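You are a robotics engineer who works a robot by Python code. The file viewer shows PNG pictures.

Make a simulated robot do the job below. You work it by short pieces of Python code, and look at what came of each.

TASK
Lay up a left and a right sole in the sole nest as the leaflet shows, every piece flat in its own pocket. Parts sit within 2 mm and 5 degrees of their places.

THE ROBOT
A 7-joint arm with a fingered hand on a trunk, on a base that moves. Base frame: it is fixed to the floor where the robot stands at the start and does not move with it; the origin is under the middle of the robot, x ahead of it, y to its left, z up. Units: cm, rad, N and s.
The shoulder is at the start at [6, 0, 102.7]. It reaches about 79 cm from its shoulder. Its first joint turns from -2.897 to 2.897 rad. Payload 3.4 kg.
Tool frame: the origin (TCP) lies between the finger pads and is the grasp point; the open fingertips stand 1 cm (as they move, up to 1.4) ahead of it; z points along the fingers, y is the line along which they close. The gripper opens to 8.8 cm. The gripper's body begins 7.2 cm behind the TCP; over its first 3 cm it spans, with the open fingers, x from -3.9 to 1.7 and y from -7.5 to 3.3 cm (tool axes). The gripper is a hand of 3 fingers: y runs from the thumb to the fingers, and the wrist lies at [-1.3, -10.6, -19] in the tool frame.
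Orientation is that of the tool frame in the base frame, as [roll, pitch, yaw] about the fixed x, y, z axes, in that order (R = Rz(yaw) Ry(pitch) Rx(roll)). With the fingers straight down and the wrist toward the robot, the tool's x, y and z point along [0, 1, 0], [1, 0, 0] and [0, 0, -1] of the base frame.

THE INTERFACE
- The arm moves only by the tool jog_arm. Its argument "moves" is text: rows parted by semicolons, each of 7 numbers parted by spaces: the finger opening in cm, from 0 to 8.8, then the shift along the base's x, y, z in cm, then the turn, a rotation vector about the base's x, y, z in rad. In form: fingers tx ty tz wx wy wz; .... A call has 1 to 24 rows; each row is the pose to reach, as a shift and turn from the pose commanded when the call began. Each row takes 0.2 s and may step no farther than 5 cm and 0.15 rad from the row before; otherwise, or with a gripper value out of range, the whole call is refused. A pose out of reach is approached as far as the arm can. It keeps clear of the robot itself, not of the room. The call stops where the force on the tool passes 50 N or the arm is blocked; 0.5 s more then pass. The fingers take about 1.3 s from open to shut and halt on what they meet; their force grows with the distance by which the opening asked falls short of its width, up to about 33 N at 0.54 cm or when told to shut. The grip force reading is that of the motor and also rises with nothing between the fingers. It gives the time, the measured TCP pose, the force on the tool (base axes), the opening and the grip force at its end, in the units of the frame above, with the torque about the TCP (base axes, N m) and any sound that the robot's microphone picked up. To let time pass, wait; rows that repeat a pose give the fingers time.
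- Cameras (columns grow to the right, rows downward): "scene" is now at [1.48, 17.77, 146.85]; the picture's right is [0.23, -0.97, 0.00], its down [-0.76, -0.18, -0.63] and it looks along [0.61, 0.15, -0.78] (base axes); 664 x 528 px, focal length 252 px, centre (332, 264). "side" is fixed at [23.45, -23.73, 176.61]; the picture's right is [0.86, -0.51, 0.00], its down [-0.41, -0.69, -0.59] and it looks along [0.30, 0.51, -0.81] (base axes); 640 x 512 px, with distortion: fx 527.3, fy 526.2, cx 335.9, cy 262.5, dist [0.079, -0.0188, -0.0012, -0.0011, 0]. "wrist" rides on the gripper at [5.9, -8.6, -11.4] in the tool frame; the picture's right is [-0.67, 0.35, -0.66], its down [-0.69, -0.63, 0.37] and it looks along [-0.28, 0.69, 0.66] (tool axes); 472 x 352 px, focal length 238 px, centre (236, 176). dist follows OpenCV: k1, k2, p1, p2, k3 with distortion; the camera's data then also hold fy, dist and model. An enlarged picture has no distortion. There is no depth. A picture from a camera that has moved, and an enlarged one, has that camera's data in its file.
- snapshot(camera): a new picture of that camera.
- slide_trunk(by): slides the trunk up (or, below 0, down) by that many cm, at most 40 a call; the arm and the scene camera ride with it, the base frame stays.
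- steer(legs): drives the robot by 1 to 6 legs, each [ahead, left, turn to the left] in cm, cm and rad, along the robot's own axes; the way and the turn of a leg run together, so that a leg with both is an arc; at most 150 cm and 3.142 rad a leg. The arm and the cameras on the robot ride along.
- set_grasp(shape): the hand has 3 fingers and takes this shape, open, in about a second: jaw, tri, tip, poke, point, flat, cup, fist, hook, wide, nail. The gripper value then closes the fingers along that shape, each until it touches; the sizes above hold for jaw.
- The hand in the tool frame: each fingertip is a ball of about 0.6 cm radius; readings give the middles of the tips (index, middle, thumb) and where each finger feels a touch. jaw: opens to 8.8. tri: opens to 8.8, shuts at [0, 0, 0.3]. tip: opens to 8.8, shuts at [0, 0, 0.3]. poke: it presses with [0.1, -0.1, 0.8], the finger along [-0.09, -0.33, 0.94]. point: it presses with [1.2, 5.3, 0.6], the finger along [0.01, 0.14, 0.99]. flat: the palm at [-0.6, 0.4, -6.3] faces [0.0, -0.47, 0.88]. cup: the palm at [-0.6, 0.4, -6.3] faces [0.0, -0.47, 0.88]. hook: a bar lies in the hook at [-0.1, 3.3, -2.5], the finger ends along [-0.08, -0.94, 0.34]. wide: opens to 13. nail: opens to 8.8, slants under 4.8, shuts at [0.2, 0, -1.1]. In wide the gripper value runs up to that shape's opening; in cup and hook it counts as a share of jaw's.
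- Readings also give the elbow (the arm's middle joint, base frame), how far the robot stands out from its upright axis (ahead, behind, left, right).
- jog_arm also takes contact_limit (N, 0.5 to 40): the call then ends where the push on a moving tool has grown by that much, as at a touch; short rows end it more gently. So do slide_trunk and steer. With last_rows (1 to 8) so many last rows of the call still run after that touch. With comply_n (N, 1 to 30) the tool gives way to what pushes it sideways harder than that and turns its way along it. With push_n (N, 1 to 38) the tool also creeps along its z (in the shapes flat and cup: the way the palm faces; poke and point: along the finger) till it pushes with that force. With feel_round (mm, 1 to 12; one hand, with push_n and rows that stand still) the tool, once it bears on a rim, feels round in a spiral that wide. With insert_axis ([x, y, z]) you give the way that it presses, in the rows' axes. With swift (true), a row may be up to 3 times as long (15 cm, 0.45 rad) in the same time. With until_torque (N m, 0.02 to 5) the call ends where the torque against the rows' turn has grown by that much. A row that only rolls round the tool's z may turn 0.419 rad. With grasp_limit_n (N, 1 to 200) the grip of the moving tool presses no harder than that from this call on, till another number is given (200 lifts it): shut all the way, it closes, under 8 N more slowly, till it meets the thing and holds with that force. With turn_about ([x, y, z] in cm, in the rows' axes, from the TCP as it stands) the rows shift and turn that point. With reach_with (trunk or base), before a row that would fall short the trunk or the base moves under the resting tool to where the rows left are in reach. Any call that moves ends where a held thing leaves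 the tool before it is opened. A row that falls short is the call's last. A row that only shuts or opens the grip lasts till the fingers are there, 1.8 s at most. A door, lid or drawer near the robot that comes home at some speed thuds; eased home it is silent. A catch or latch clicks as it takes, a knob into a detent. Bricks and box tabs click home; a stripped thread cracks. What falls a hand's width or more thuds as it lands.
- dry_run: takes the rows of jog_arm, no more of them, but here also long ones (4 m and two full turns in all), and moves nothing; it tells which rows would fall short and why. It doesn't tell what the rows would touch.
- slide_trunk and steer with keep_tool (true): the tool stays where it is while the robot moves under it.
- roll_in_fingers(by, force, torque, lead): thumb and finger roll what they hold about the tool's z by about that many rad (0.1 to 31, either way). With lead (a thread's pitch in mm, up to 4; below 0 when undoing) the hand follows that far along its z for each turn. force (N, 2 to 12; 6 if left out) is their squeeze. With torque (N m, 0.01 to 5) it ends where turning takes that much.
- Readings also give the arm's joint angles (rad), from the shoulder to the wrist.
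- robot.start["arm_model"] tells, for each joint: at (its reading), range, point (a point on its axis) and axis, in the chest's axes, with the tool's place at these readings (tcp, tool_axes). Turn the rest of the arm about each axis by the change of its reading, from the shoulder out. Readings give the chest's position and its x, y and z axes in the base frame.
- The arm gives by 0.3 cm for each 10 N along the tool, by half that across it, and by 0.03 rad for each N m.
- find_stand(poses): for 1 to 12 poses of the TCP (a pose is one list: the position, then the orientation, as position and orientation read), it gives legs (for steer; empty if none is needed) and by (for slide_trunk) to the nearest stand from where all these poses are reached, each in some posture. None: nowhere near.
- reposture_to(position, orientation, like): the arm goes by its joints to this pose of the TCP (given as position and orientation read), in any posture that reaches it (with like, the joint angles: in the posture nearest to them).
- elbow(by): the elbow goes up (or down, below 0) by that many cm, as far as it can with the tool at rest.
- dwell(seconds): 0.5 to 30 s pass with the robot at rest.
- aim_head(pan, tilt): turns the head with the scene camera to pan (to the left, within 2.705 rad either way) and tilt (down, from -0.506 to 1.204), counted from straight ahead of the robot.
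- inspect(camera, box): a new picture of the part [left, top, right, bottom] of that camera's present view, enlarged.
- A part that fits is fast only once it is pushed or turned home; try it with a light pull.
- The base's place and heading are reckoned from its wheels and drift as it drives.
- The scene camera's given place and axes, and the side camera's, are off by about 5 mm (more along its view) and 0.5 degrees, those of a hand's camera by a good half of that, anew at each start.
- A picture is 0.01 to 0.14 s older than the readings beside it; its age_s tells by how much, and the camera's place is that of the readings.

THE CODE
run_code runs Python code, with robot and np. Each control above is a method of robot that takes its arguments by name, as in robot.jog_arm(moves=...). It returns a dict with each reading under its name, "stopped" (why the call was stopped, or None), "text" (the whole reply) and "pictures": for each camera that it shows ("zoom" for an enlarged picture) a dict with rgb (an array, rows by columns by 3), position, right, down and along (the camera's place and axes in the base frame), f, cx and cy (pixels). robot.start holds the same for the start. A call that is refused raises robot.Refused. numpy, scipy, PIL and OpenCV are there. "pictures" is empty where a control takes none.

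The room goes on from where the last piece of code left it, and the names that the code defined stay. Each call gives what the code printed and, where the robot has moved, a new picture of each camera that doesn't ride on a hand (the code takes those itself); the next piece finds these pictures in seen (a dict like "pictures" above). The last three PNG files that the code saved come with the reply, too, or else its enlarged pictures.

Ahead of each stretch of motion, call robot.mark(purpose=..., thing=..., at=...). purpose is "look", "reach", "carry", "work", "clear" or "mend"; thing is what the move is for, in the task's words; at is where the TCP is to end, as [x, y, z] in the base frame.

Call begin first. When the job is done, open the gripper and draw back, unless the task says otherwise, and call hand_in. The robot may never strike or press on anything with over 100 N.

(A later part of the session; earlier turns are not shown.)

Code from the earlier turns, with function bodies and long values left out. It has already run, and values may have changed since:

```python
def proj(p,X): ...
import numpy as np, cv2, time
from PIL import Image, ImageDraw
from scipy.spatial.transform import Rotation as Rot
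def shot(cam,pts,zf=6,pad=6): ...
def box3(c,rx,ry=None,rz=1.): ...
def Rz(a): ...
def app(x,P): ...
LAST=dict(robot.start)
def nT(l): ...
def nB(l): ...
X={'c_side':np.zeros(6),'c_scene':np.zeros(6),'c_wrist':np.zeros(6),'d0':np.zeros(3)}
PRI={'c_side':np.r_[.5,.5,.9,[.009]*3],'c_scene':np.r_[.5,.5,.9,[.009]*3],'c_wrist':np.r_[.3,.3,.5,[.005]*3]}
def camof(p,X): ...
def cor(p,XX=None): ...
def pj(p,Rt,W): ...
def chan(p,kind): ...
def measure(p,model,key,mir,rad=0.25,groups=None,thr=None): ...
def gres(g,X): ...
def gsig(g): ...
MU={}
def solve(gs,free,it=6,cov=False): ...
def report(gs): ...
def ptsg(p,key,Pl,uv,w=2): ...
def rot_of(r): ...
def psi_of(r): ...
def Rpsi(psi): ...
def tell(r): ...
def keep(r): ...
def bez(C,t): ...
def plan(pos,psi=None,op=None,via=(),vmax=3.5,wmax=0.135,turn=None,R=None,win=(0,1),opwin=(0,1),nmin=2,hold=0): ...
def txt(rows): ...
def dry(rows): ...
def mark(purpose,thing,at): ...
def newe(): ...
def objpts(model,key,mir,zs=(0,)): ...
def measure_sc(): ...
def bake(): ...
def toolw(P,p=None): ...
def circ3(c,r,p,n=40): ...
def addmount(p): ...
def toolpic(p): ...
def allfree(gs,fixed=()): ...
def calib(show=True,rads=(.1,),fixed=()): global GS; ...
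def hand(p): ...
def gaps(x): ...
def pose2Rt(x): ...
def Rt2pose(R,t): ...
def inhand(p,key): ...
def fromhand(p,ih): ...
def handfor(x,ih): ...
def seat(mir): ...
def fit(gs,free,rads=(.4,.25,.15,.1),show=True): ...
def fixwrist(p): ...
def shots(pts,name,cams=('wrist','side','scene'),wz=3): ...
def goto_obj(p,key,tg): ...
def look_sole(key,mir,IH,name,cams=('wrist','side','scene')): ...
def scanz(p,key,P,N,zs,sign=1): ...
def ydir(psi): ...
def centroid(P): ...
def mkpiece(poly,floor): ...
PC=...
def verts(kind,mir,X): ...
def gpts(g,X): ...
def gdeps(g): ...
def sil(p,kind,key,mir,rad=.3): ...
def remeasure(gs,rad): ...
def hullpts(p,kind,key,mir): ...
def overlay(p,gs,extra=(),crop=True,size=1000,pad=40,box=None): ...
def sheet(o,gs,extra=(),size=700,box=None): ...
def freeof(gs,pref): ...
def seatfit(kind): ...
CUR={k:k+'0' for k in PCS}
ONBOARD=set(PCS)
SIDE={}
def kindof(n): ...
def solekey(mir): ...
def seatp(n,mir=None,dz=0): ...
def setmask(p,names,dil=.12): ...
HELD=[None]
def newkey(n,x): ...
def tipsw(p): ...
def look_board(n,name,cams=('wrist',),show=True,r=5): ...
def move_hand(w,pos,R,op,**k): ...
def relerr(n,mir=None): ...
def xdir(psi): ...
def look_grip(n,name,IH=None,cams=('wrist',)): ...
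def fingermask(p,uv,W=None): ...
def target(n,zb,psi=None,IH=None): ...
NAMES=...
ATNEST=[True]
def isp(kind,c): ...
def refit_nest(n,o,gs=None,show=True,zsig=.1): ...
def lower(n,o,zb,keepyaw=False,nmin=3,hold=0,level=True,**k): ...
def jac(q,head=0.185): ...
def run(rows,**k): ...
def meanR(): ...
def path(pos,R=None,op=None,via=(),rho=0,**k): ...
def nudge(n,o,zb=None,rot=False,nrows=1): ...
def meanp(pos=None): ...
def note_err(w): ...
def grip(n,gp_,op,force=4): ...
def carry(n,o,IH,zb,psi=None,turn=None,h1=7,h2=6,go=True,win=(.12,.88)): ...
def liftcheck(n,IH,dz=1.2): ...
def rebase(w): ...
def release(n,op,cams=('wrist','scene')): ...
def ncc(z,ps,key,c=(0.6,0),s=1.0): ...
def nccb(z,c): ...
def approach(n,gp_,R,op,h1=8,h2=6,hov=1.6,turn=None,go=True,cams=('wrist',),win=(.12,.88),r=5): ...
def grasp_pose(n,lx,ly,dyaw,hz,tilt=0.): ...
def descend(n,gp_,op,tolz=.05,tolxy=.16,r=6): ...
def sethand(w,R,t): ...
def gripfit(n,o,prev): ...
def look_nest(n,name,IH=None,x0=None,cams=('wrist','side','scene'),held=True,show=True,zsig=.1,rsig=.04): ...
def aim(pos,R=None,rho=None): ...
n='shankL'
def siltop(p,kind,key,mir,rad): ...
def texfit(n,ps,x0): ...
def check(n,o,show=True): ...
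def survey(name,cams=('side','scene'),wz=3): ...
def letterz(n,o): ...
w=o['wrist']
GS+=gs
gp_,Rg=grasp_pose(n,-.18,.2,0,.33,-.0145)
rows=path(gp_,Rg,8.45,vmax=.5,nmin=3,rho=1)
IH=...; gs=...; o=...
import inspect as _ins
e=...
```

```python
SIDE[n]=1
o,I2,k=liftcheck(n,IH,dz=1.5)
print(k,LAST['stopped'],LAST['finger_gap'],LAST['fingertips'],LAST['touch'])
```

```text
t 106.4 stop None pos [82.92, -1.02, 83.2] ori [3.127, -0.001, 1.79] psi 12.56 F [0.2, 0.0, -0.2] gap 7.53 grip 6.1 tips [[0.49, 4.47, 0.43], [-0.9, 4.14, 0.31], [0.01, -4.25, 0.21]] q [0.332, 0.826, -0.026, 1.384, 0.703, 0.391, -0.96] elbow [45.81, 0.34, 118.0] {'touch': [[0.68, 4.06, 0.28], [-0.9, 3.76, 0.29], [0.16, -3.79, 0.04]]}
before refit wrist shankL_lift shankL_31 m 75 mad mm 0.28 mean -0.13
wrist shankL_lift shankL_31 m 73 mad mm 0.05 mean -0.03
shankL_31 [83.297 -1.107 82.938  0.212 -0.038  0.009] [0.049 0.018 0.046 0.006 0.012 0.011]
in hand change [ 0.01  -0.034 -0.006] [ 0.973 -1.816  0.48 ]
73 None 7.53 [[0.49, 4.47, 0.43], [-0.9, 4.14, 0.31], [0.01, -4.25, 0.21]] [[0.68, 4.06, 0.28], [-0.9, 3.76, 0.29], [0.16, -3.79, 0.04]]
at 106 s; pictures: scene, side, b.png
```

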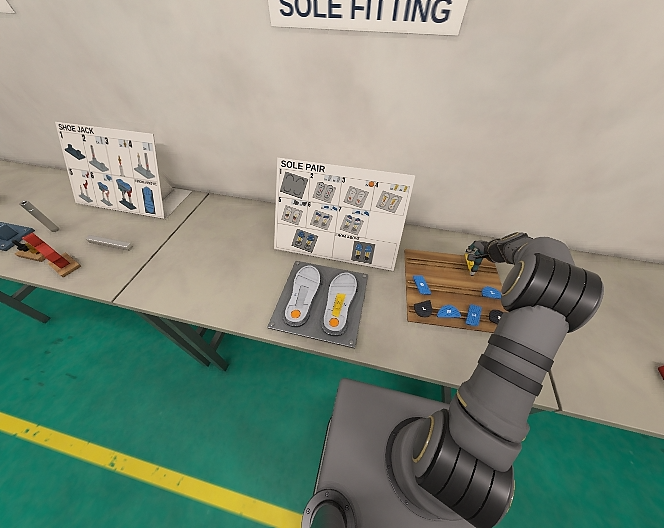

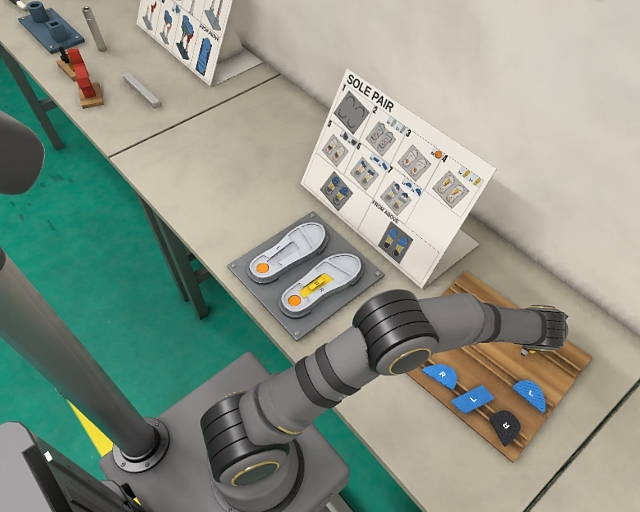

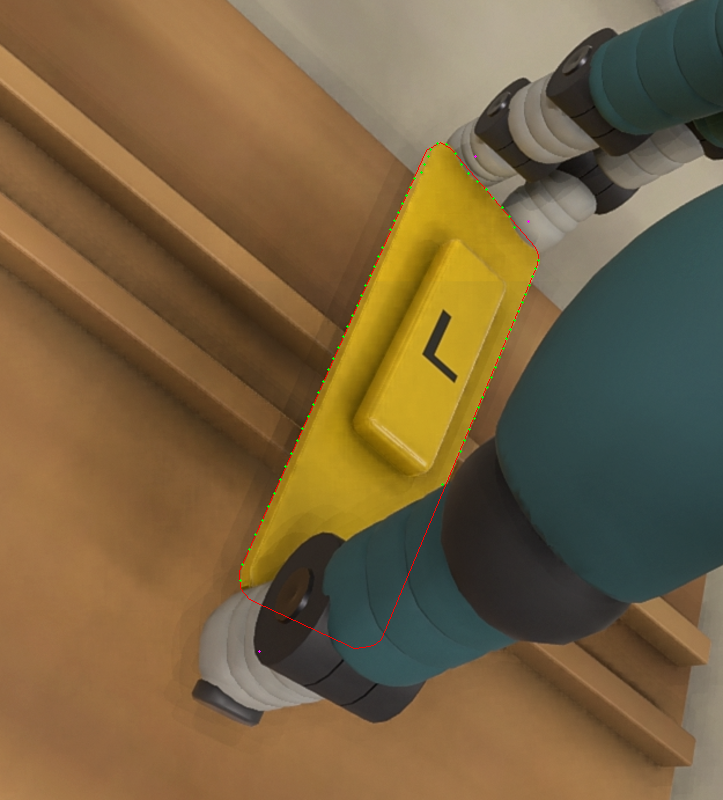

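```python
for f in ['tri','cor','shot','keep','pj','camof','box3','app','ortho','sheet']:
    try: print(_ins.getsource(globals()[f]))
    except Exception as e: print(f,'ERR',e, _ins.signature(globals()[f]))
sc=seen['scene'];sd=seen['side']
def ray(p,u,v):
    x=(u-p['cx'])/p['f'];y=(v-p['cy'])/p.get('fy',p['f'])
    if 'dist' in p and p['dist'] is not None and np.any(p['dist']):
        import cv2
        K=np.array([[p['f'],0,p['cx']],[0,p.get('fy',p['f']),p['cy']],[0,0,1.]])
        x,y=cv2.undistortPoints(np.array([[[u,v]]],float),K,np.array(p['dist'],float))[0,0]
    d=np.array(p['right'])*x+np.array(p['down'])*y+np.array(p['along']);return np.array(p['position']),d/np.linalg.norm(d)
def tri2(*rs):
    A=np.zeros((3,3));b=np.zeros(3)
    for o_,d in rs:
        M=np.eye(3)-np.outer(d,d);A+=M;b+=M@o_
    return np.linalg.solve(A,b)
print('LR',tri2(ray(sc,396,270),ray(sd,425,287)))
print('UR',tri2(ray(sc,415,175),ray(sd,495,168)))
print('LL',tri2(ray(sc,274,249),ray(sd,301,185)))
print('UL',tri2(ray(sc,277,158),ray(sd,348,69)))
```

```text
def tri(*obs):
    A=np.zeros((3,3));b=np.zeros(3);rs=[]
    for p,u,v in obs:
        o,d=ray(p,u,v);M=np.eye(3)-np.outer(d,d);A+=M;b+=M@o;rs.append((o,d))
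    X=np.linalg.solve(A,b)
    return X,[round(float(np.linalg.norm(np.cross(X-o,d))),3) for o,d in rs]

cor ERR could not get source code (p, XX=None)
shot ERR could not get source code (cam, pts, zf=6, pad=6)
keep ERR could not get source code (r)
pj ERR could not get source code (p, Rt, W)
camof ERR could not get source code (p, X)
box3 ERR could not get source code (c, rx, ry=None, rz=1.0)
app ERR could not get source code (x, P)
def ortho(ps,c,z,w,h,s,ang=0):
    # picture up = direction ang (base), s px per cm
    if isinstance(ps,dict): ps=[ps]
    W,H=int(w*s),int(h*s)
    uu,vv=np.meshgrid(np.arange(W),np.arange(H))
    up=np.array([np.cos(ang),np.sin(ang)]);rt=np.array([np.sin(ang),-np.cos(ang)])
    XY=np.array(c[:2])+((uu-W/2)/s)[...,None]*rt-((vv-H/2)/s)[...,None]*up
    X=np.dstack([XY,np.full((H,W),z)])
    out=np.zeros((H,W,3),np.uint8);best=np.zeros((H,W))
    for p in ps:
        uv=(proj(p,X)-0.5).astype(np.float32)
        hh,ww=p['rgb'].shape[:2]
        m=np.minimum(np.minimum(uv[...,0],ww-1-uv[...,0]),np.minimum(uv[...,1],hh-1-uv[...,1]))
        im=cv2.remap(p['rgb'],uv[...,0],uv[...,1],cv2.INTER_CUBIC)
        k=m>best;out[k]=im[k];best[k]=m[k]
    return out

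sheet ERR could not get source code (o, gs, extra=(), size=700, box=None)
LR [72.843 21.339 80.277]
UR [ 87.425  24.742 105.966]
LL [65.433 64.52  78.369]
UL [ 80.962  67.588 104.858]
at 106 s; pictures: none, as the robot has not moved
```

```python
P=np.array([55.,30,82.])
for p in (sc,sd,o['wrist']):
    uv=proj(p,P[None])[0];o_,d=ray(p,*uv);print(np.linalg.norm(np.cross(P-o_,d)))
def carry(n,o,IH,zb,psi=None,turn=None,h1=5,h2=4.5,go=True,win=(.12,.88),vmax=3.0,mid=None):
    tg=target(n,zb,psi,IH);R,t=handfor(tg,IH);p0=np.array(LAST['position'])
    if turn is not None:
        a=np.degrees((R*rot_of(LAST).inv()).as_rotvec()[2]);turn=a+360*round((turn-a)/360)
    via=[p0+[0,0,h1]]+([np.array(mid)] if mid is not None else [])+[t+[0,0,h2]]
    rows=path(t,R,0,via=via,vmax=vmax,win=win,turn=turn);print(len(rows),'rows to',t)
    if len(rows)>24: return rows
    d=dry(rows)
    if go and 'every row' in d['text']:
        mark('carry',NAMES[n],t-[0,0,zb]);ATNEST[0]=True;return run(rows)
    return rows
IH=I2
rows=carry(n,o,IH,1.0,go=False,vmax=3.3,h1=4,h2=4,mid=[62,19,88.5])
print(np.round(np.array(rows)[:,1:4]+LAST['position'],1))
```

```text
0.006995928763152405
0.019735570718606762
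5.102196573270515e-15
21 rows to [49.433 43.4   84.212]
every row is in reach
fingertips at the last pose, as now bent (base frame): [[53.7, 44.8, 84.0], [53.7, 43.4, 84.0], [45.3, 42.7, 83.8]]
[[82.8 -0.9 83.6]
 [82.  -0.2 84.4]
 [80.5  1.4 85.2]
 [78.4  3.6 85.8]
 [76.2  6.1 86.3]
 [74.   8.5 86.7]
 [71.9 11.  86.9]
 [69.8 13.6 87.1]
 [67.7 16.1 87.3]
 [65.7 18.7 87.4]
 [63.7 21.4 87.5]
 [61.7 24.  87.5]
 [59.8 26.7 87.5]
 [57.9 29.4 87.4]
 [56.1 32.2 87.2]
 [54.3 34.9 87. ]
 [52.6 37.7 86.6]
 [51.  40.4 86.1]
 [49.9 42.3 85.4]
 [49.4 43.2 84.6]
 [49.3 43.4 84.1]]
at 106 s; pictures: scene, side
```

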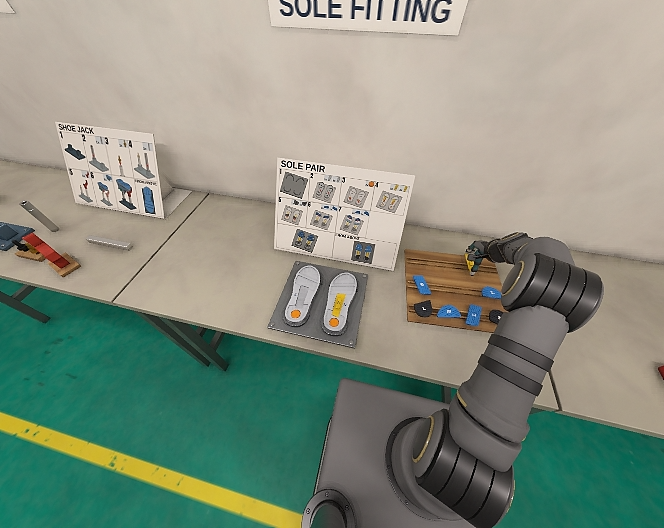

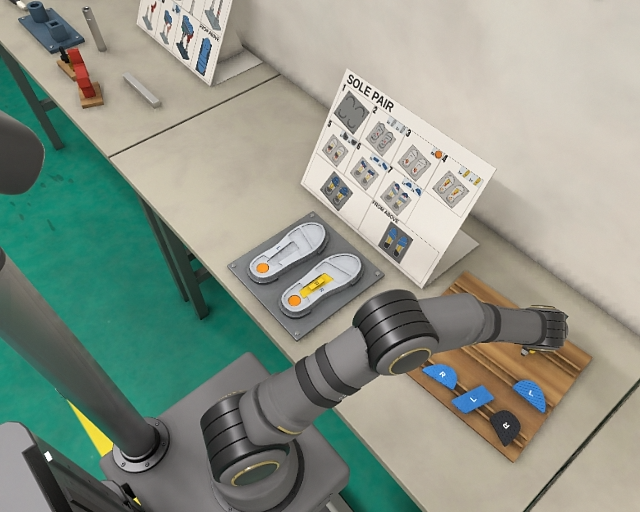

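```python
r=carry(n,o,IH,1.0,vmax=3.0,h1=4,h2=4,mid=[62,19,88.5])
o,gs=look_nest(n,n+'_hover',IH,cams=('wrist','side'),zsig=.2,rsig=.06);note_err(o['wrist'])
```

```text
23 rows to [49.433 43.4   84.212]
every row is in reach
fingertips at the last pose, as now bent (base frame): [[53.7, 44.8, 84.0], [53.7, 43.4, 84.0], [45.3, 42.7, 83.8]]
t 112.1 stop None pos [49.52, 43.48, 84.19] ori [3.109, -0.036, 1.763] psi 10.95 F [-0.3, -0.7, -0.5] gap 7.59 grip 6.2 tips [[0.59, 4.43, 0.42], [-1.02, 4.2, 0.41], [-0.03, -4.32, 0.22]] q [-1.962, 0.979, -1.19, 1.916, 0.71, 0.431, 0.576] elbow [15.34, 23.82, 116.15] {'touch': [[0.59, 4.1, 0.35], [-1.0, 3.76, 0.37], [0.14, -3.86, 0.07]]}
wrist shankL_hover shankL_32 m 79 mad mm 0.07 mean -0.06
side shankL_hover shankL_32 m 93 mad mm 0.09 mean -0.08
sole moved [ 0.002 -0.007  0.     0.001]
tips z vs sole top [1.09  1.036 0.987] in hand [-0.152  0.271  0.456] change [-0.01   0.006  0.083] [ 0.411  1.475 -0.172]
shankL vs seat: toe 0.132 left 0.063 up 1.505 cm, yaw 0.31 deg, tilt [1.3 0.7] deg, min gap -0.067, bottom vs sole top 0.84..0.95
landing error [ 0.111  0.083 -0.022] rot [-0.     0.     0.002]
at 112 s; pictures: scene, side, a.png
```

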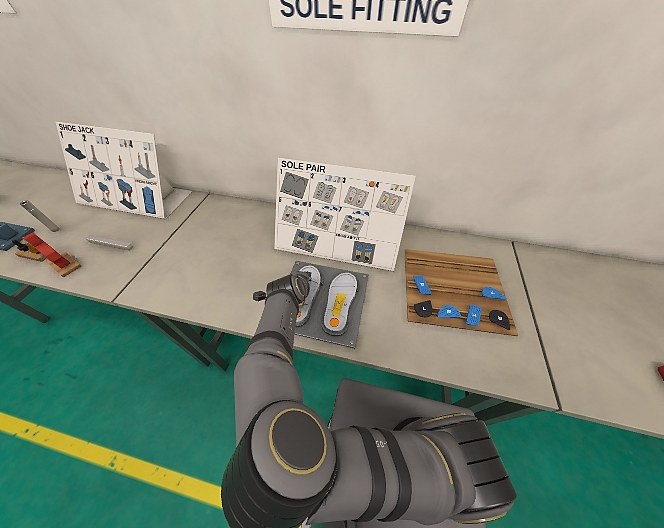

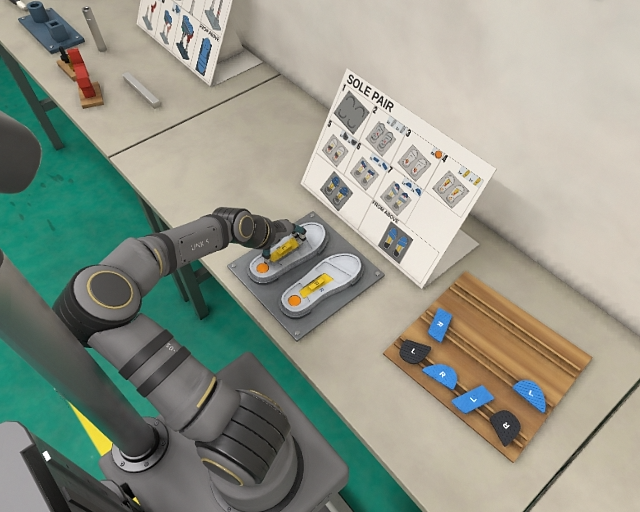

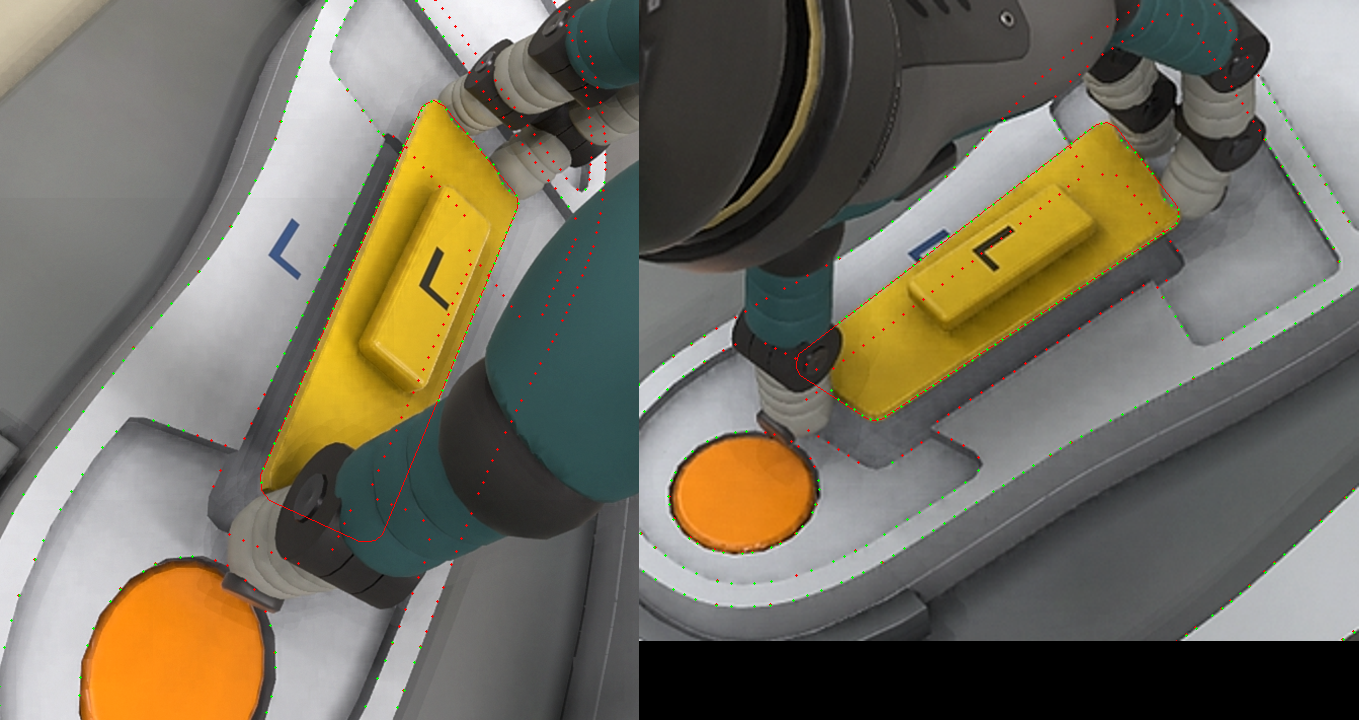

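```python
IH=nudge(n,o,zb=0.33,nrows=3)
o,gs=look_nest(n,n+'_low',IH,cams=('wrist','side'),zsig=.1,rsig=.04);note_err(o['wrist'])
```

```text
cmd [-0.068 -0.049 -0.575] [0. 0. 0.]
t 113.1 stop None pos [49.35, 43.35, 83.63] ori [3.109, -0.036, 1.763] psi 10.95 F [-0.6, -0.5, 0.6] gap 7.71 grip 6.2 tips [[0.5, 4.36, 0.41], [-0.94, 4.21, 0.39], [-0.03, -4.32, 0.22]] q [-1.962, 0.983, -1.178, 1.927, 0.717, 0.415, 0.578] elbow [15.51, 23.94, 115.84] {'touch': [[0.48, 3.89, 0.49], [-0.83, 3.83, 0.43], [0.05, -3.81, 0.18]]}
wrist shankL_low shankL_33 m 78 mad mm 0.07 mean -0.06
side shankL_low shankL_33 m 90 mad mm 0.06 mean -0.05
sole moved [ 0.001 -0.001  0.    -0.   ]
tips z vs sole top [0.544 0.509 0.433] in hand [-0.152  0.24   0.465] change [ 0.   -0.03  0.01] [ 0.434 -3.094 -0.007]
shankL vs seat: toe -0.065 left -0.100 up 0.942 cm, yaw 0.23 deg, tilt [-1.8  0.5] deg, min gap -0.038, bottom vs sole top 0.24..0.42
landing error [ 0.034 -0.068  0.002] rot [-0.001 -0.     0.002]
at 113 s; pictures: scene, side, a.png
```

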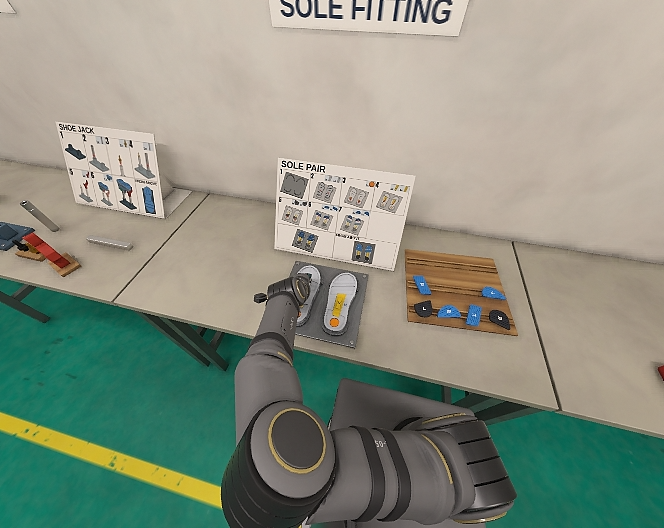

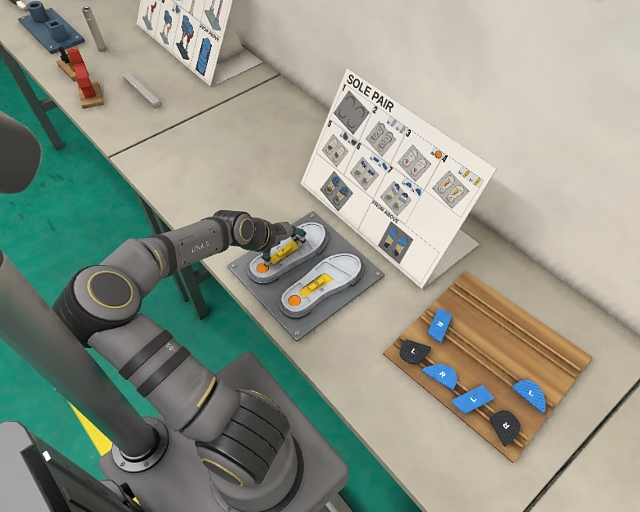

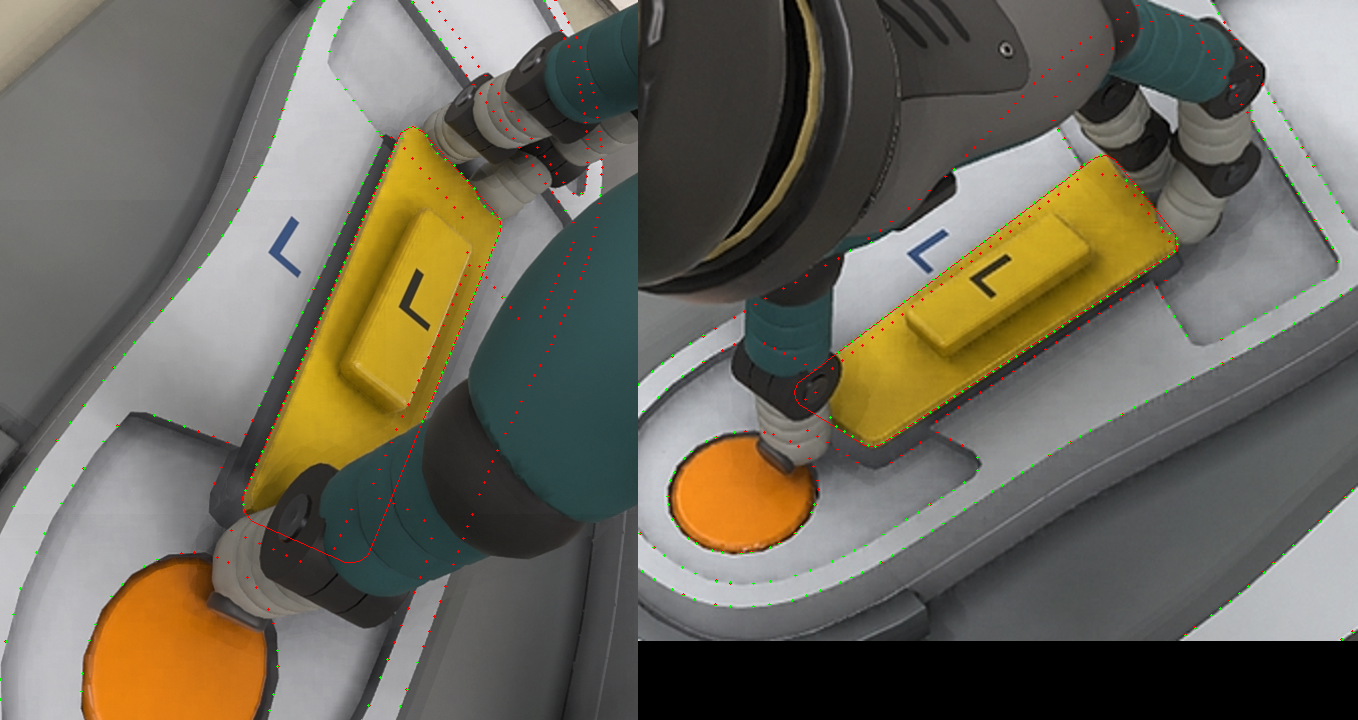

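```python
IH=nudge(n,o,zb=0.33,nrows=1)
o,gs=look_nest(n,n+'_low2',IH,cams=('wrist','side'),zsig=.1,rsig=.04);note_err(o['wrist'])
```

```text
cmd [0.039 0.049 0.005] [0. 0. 0.]
t 113.8 stop None pos [49.27, 43.45, 83.7] ori [3.109, -0.036, 1.763] psi 10.95 F [0.9, -0.3, 0.3] gap 7.71 grip 5.6 tips [[0.5, 4.36, 0.41], [-0.94, 4.21, 0.39], [-0.03, -4.32, 0.22]] q [-1.96, 0.986, -1.178, 1.922, 0.716, 0.419, 0.579] elbow [15.51, 23.94, 115.84] {'touch': [[0.47, 4.01, 0.41], [-0.89, 3.72, 0.43], [0.13, -3.8, 0.25]]}
wrist shankL_low2 shankL_34 m 78 mad mm 0.08 mean -0.06
side shankL_low2 shankL_34 m 90 mad mm 0.07 mean -0.06
sole moved [-0.001  0.     0.     0.   ]
tips z vs sole top [0.561 0.527 0.45 ] in hand [-0.155  0.241  0.472] change [-0.004  0.     0.006] [-0.025 -0.094 -0.005]
shankL vs seat: toe -0.065 left 0.003 up 0.953 cm, yaw 0.24 deg, tilt [-1.9  0.5] deg, min gap 0.013, bottom vs sole top 0.25..0.43
landing error [-0.029 -0.005  0.015] rot [-0.001 -0.     0.002]
at 114 s; pictures: scene, side, a.png
```

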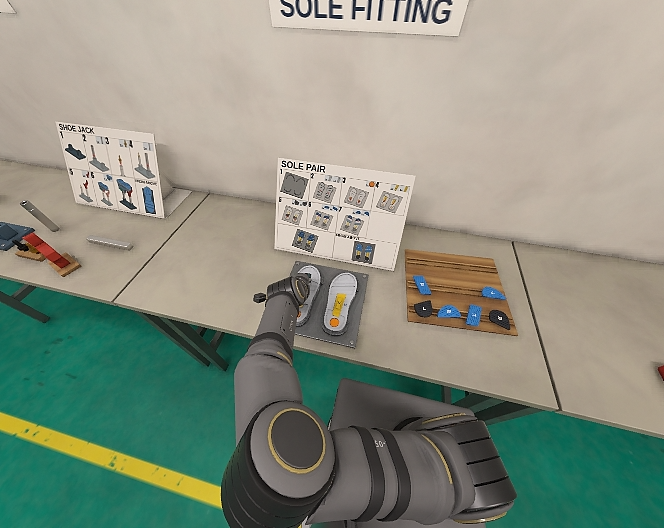

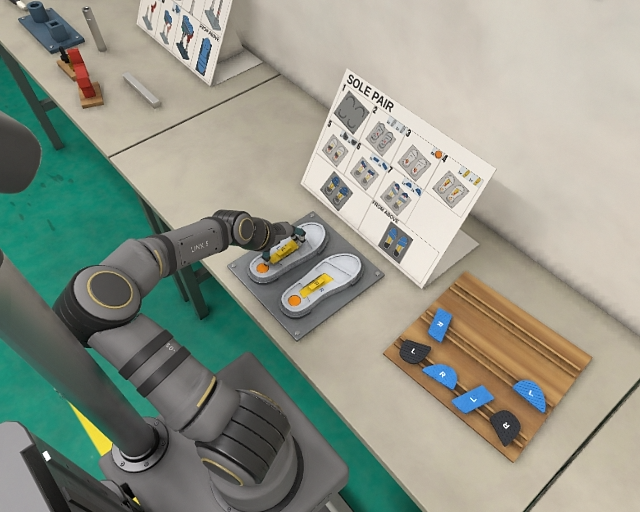

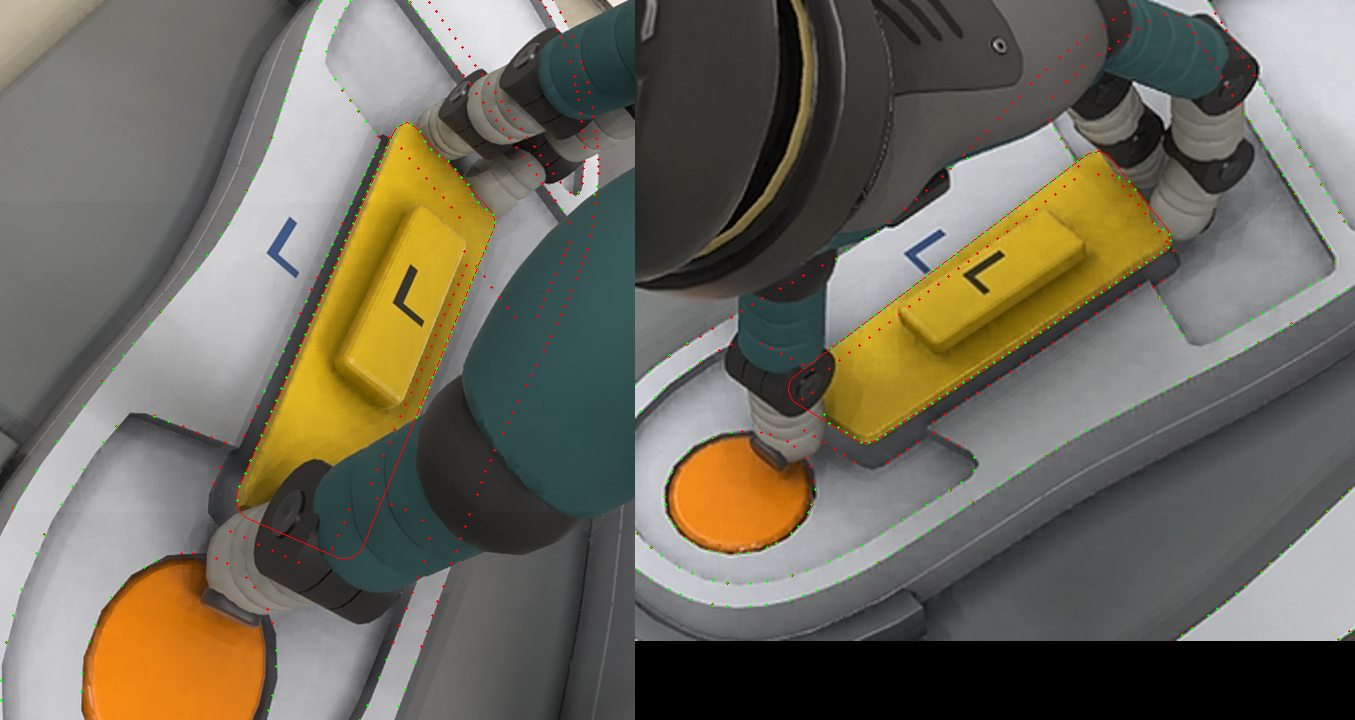

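```python
o2,gs=release(n,8.4,cams=('wrist','side'))
res=letterz(n,o2)
```

```text
t 115.3 stop None pos [49.29, 43.46, 83.71] ori [3.109, -0.036, 1.763] psi 10.95 F [0.7, 0.5, -0.3] gap 8.08 grip 0.0 tips [[0.51, 4.68, 0.36], [-0.95, 4.79, 0.29], [-0.07, -4.79, 0.22]] q [-1.96, 0.986, -1.178, 1.922, 0.716, 0.419, 0.579] elbow [15.51, 23.94, 115.84] {}
   wrist q 0.82 offset [ 0.125 -0.155  0.   ] yaw -5.12
   side q 0.97 offset [0.04  0.144 0.   ] yaw -0.19
shankL middle vs seat (toe,left,up) [-0.079 -0.032  0.264] [0.001, 0.001]
at 115 s; pictures: scene, side, a.png
```

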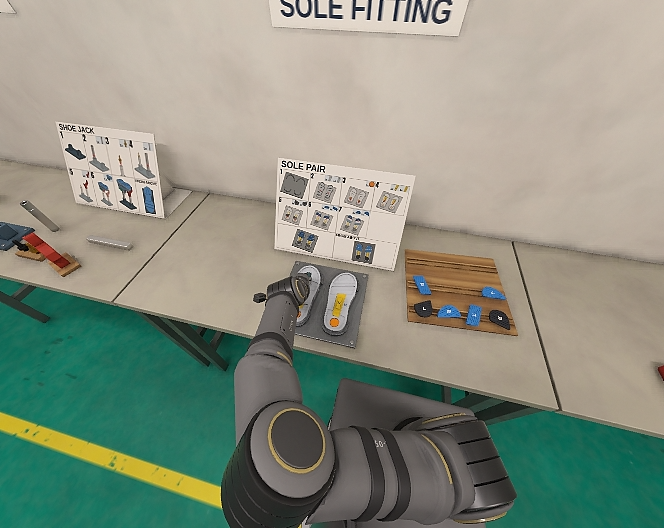

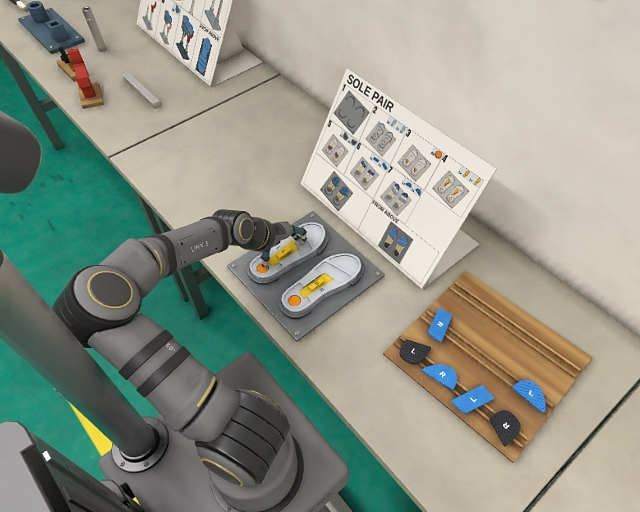

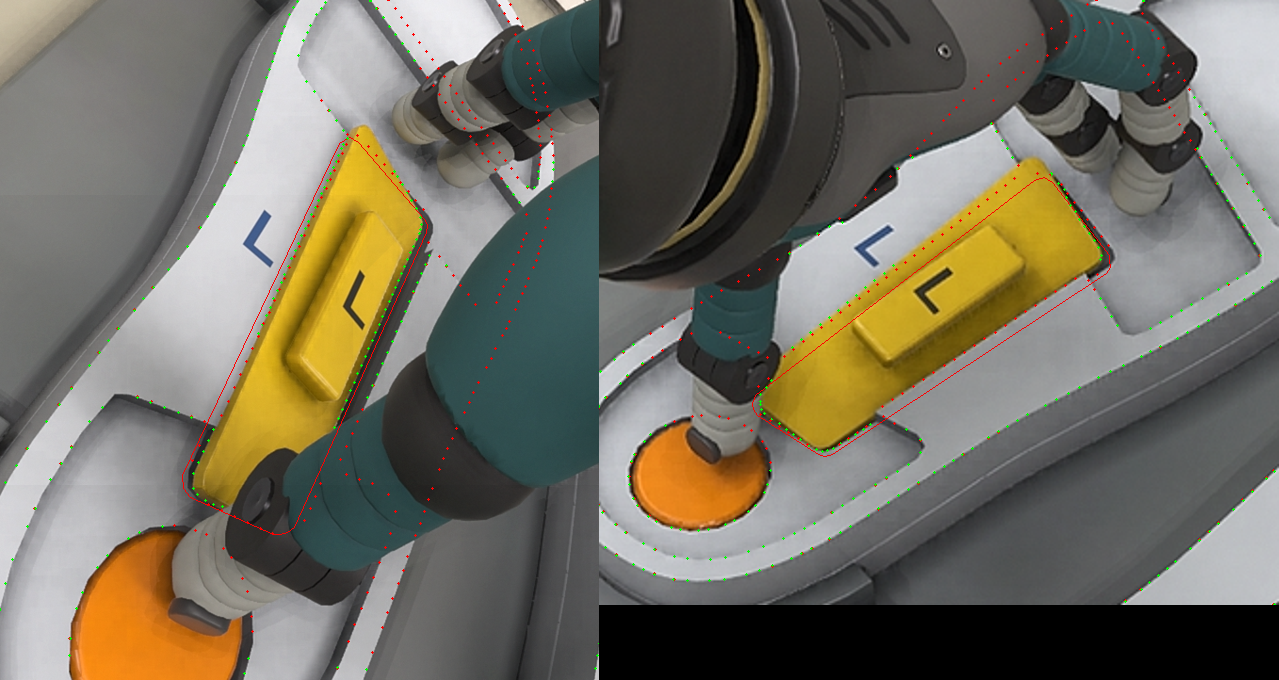

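```python
def crop(p,box,size=900):
    uv=proj(cor(p),box);u0,v0=np.maximum(uv.min(0),0).astype(int);u1,v1=uv.max(0).astype(int)
    im=Image.fromarray(p['rgb'][v0:v1,u0:u1]);s=size/max(im.size);return im.resize((int(im.size[0]*s),int(im.size[1]*s)),Image.LANCZOS)
c=seatp(n)[:3]
kind,m=kindof(n)
x0=np.r_[seatp(n),0,0];x0[2]+=.28;x0[4]=0.2
key=newkey(n,x0);PRI[key]=np.array([99.,99,.3,99,.3,.1]);MU[key]=X[key].copy()
for p in o2.values(): p['usemask']=True;setmask(p,list(SIDE))
gp=[sil(p,kind,key,m,.3) for p in o2.values()]
gp=fit(gp,{key:None},rads=(.3,.2,.12,.08),show=True)
relerr(n)
sheet(o2,gp,size=900,box=box3(c+[0,0,.5],3.9,rz=.3)).save('a.png')
w=shot('wrist',box3(c+[0,0,.5],4.2,2,.5),6,pad=4);Image.fromarray(w['rgb']).save('b.png');print(w['rgb'].shape)
w=shot('side',box3(c+[0,0,.5],4.2,2,.5),6,pad=4);im=Image.fromarray(w['rgb']);im.resize((im.size[0]*2,im.size[1]*2),Image.LANCZOS).save('c.png');print(w['rgb'].shape)
```

```text
wrist shankL_rel shankL_36 m 86 mad mm 0.05 mean 0.03
side shankL_rel shankL_36 m 102 mad mm 0.14 mean 0.13
shankL_36 [49.622 43.454 82.562  0.201  0.231  0.047] [0.009 0.004 0.007 0.002 0.005 0.003]
shankL vs seat: toe -0.082 left 0.155 up 0.328 cm, yaw 1.11 deg, tilt [13.2  2.7] deg, min gap -0.096, bottom vs sole top -0.56..0.06
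(823, 722, 3)
(512, 640, 3)
at 115 s; pictures: a.png, b.png, c.png
```

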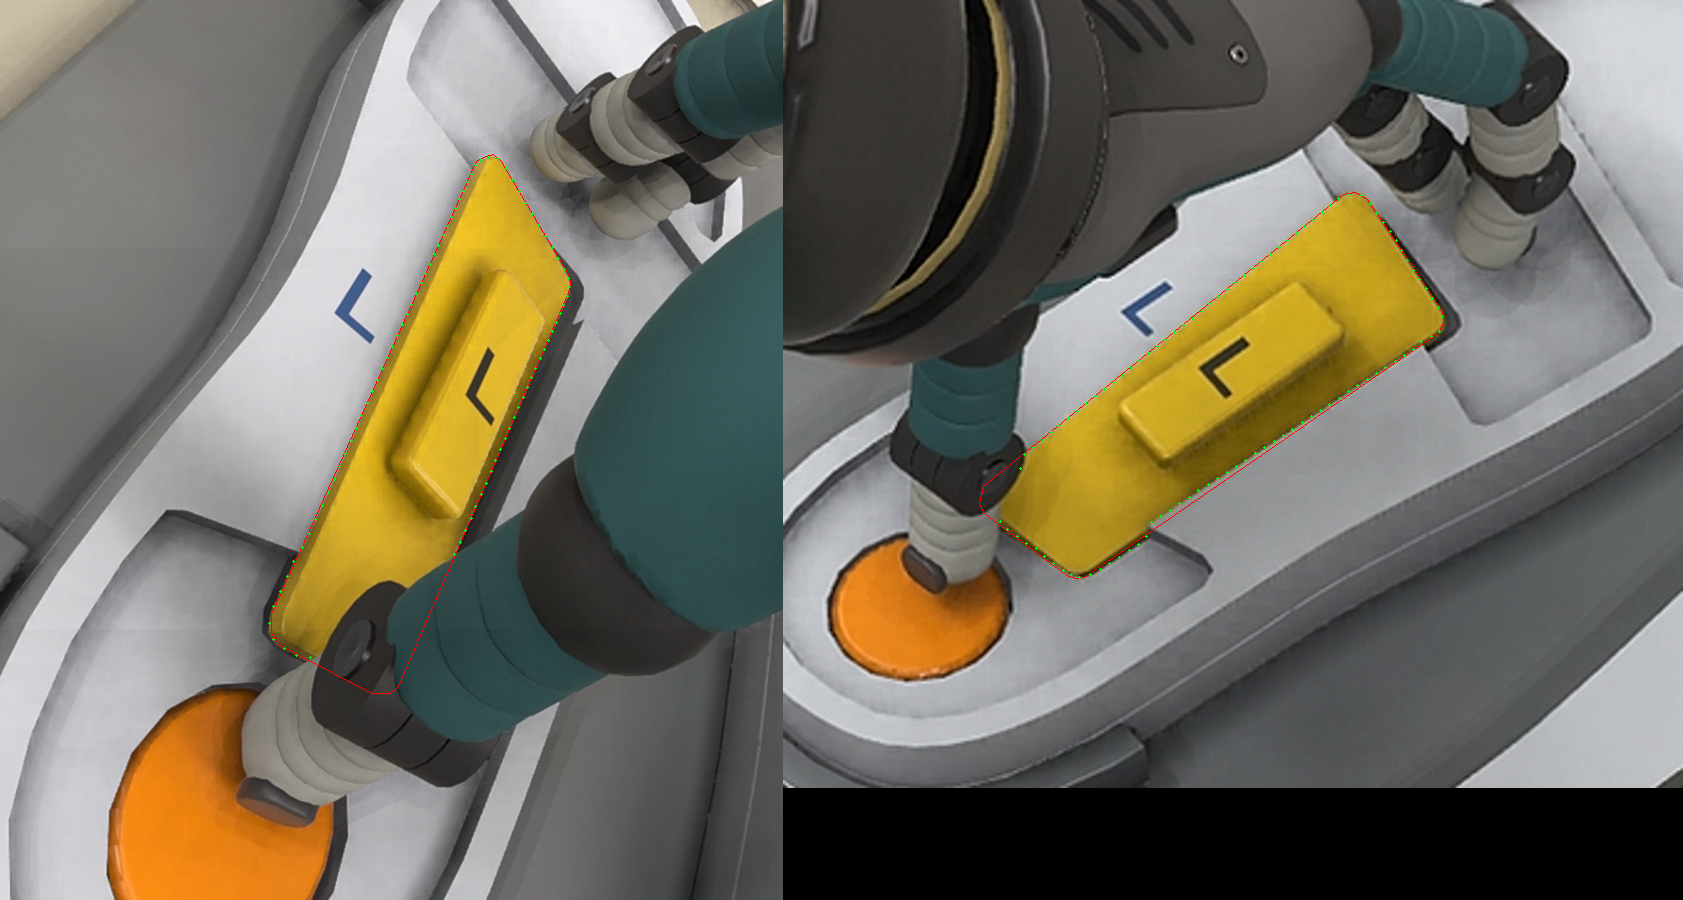

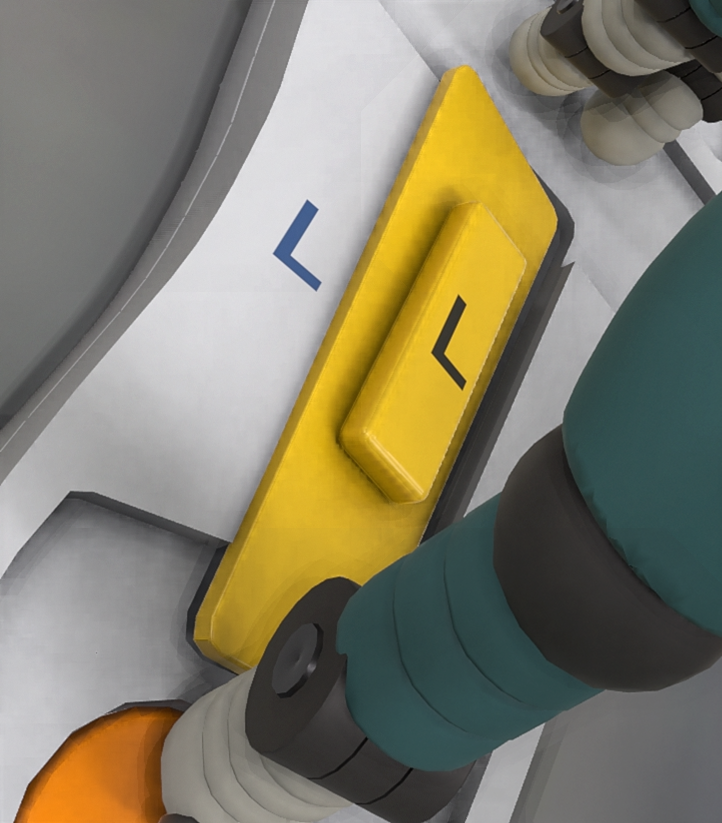

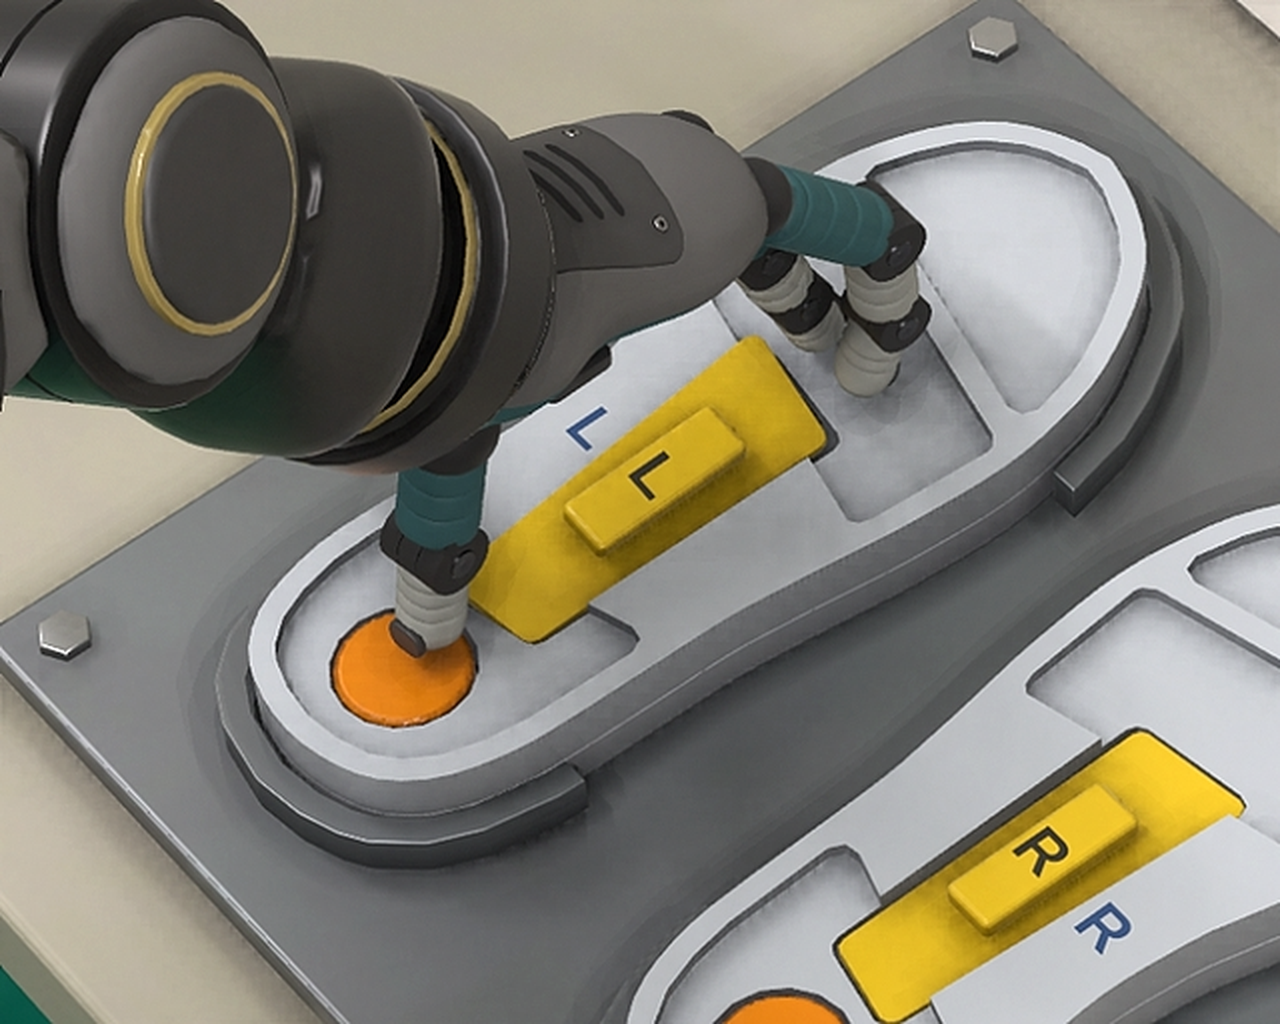

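```python
sp=seatp(n);zt=X['soleL'][2]
def seatpt(n,toe,left,up):
    sp=seatp(n);p=app(np.r_[sp,0,0],[toe,left,0]);p[2]=X[solekey(SIDE[n])][2]+up;return p
Rp=Rpsi(np.degrees(sp[3]))*Rot.from_rotvec([.04,0,0])
tipm=np.array(LAST['fingertips'][1])
t=seatpt(n,1.2,2.1,.92)-Rp.apply(tipm);p0=np.array(LAST['position'])
rows=path(t,Rp,8.4,via=[p0+[0,0,2.2],t+[0,0,1.6]],vmax=1.2,win=(.25,.8))
print(t,np.round(np.array(rows),2));d=dry(rows)
```

```text
[45.664 45.67  84.245] [[ 8.4  -0.02  0.01  0.19  0.    0.    0.  ]
 [ 8.4  -0.19  0.11  0.72  0.    0.    0.  ]
 [ 8.4  -0.77  0.46  1.37 -0.    0.01 -0.  ]
 [ 8.4  -1.74  1.05  1.73 -0.02  0.03 -0.  ]
 [ 8.4  -2.76  1.66  1.68 -0.04  0.05 -0.01]
 [ 8.4  -3.48  2.11  1.27 -0.05  0.06 -0.01]
 [ 8.4  -3.73  2.26  0.79 -0.05  0.06 -0.01]
 [ 8.4  -3.75  2.27  0.6  -0.05  0.06 -0.01]]
every row is in reach
fingertips at the last pose, as now bent (base frame): [[50.1, 47.1, 83.8], [50.5, 45.7, 83.7], [40.9, 44.8, 84.2]]
at 115 s; pictures: scene, side
```

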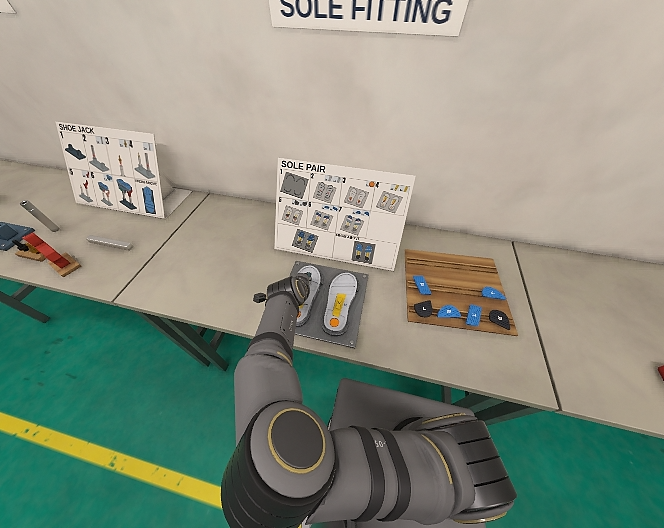

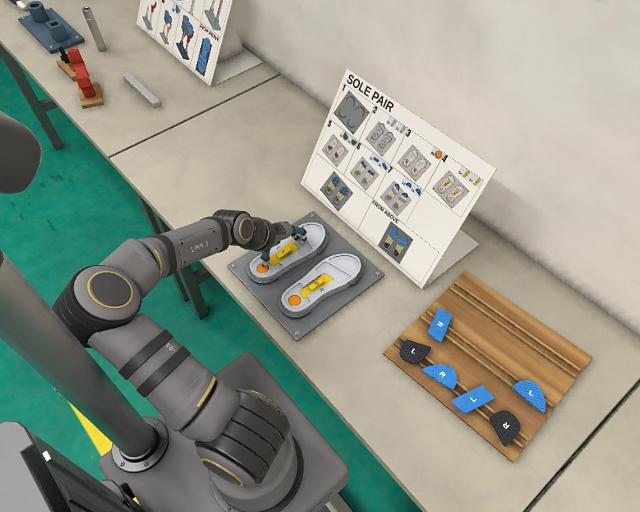

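```python
mark('mend',NAMES[n],t);run(rows)
xsh=X[CUR[n]].copy()
o,gs=look_nest(n,n+'_beside',None,x0=xsh,cams=('wrist','side'),zsig=.05,rsig=.03);note_err(o['wrist'])
def tips_seat(n,w):
    sp=seatp(n);T=tipsw(w)-np.r_[sp[:2],X[solekey(SIDE[n])][2]];return T@Rz(sp[3])
print(tips_seat(n,o['wrist']))
```

```text
t 117.8 stop None pos [45.72, 45.73, 84.16] ori [-3.103, 0.002, 1.752] psi 10.38 F [0.2, 0.0, 0.1] gap 8.08 grip 0.1 tips [[0.51, 4.68, 0.36], [-0.95, 4.79, 0.29], [-0.07, -4.79, 0.22]] q [-1.95, 0.92, -1.096, 1.806, 0.436, 0.562, 0.848] elbow [15.67, 23.49, 117.67] {}
wrist shankL_beside shankL_37 m 29 mad mm 0.03 mean 0.03
side shankL_beside shankL_37 m 108 mad mm 0.13 mean 0.08
sole moved [-0.     0.002  0.     0.   ]
shankL vs seat: toe -0.095 left 0.139 up 0.357 cm, yaw 1.31 deg, tilt [11.2  2.5] deg, min gap -0.107, bottom vs sole top -0.50..0.03
landing error [ 0.034  0.034 -0.035] rot [-0.004 -0.001 -0.001]
[[ 1.128  3.577  0.821]
 [ 1.239  2.117  0.892]
 [-8.33   3.011  1.335]]
at 118 s; pictures: scene, side, a.png
```

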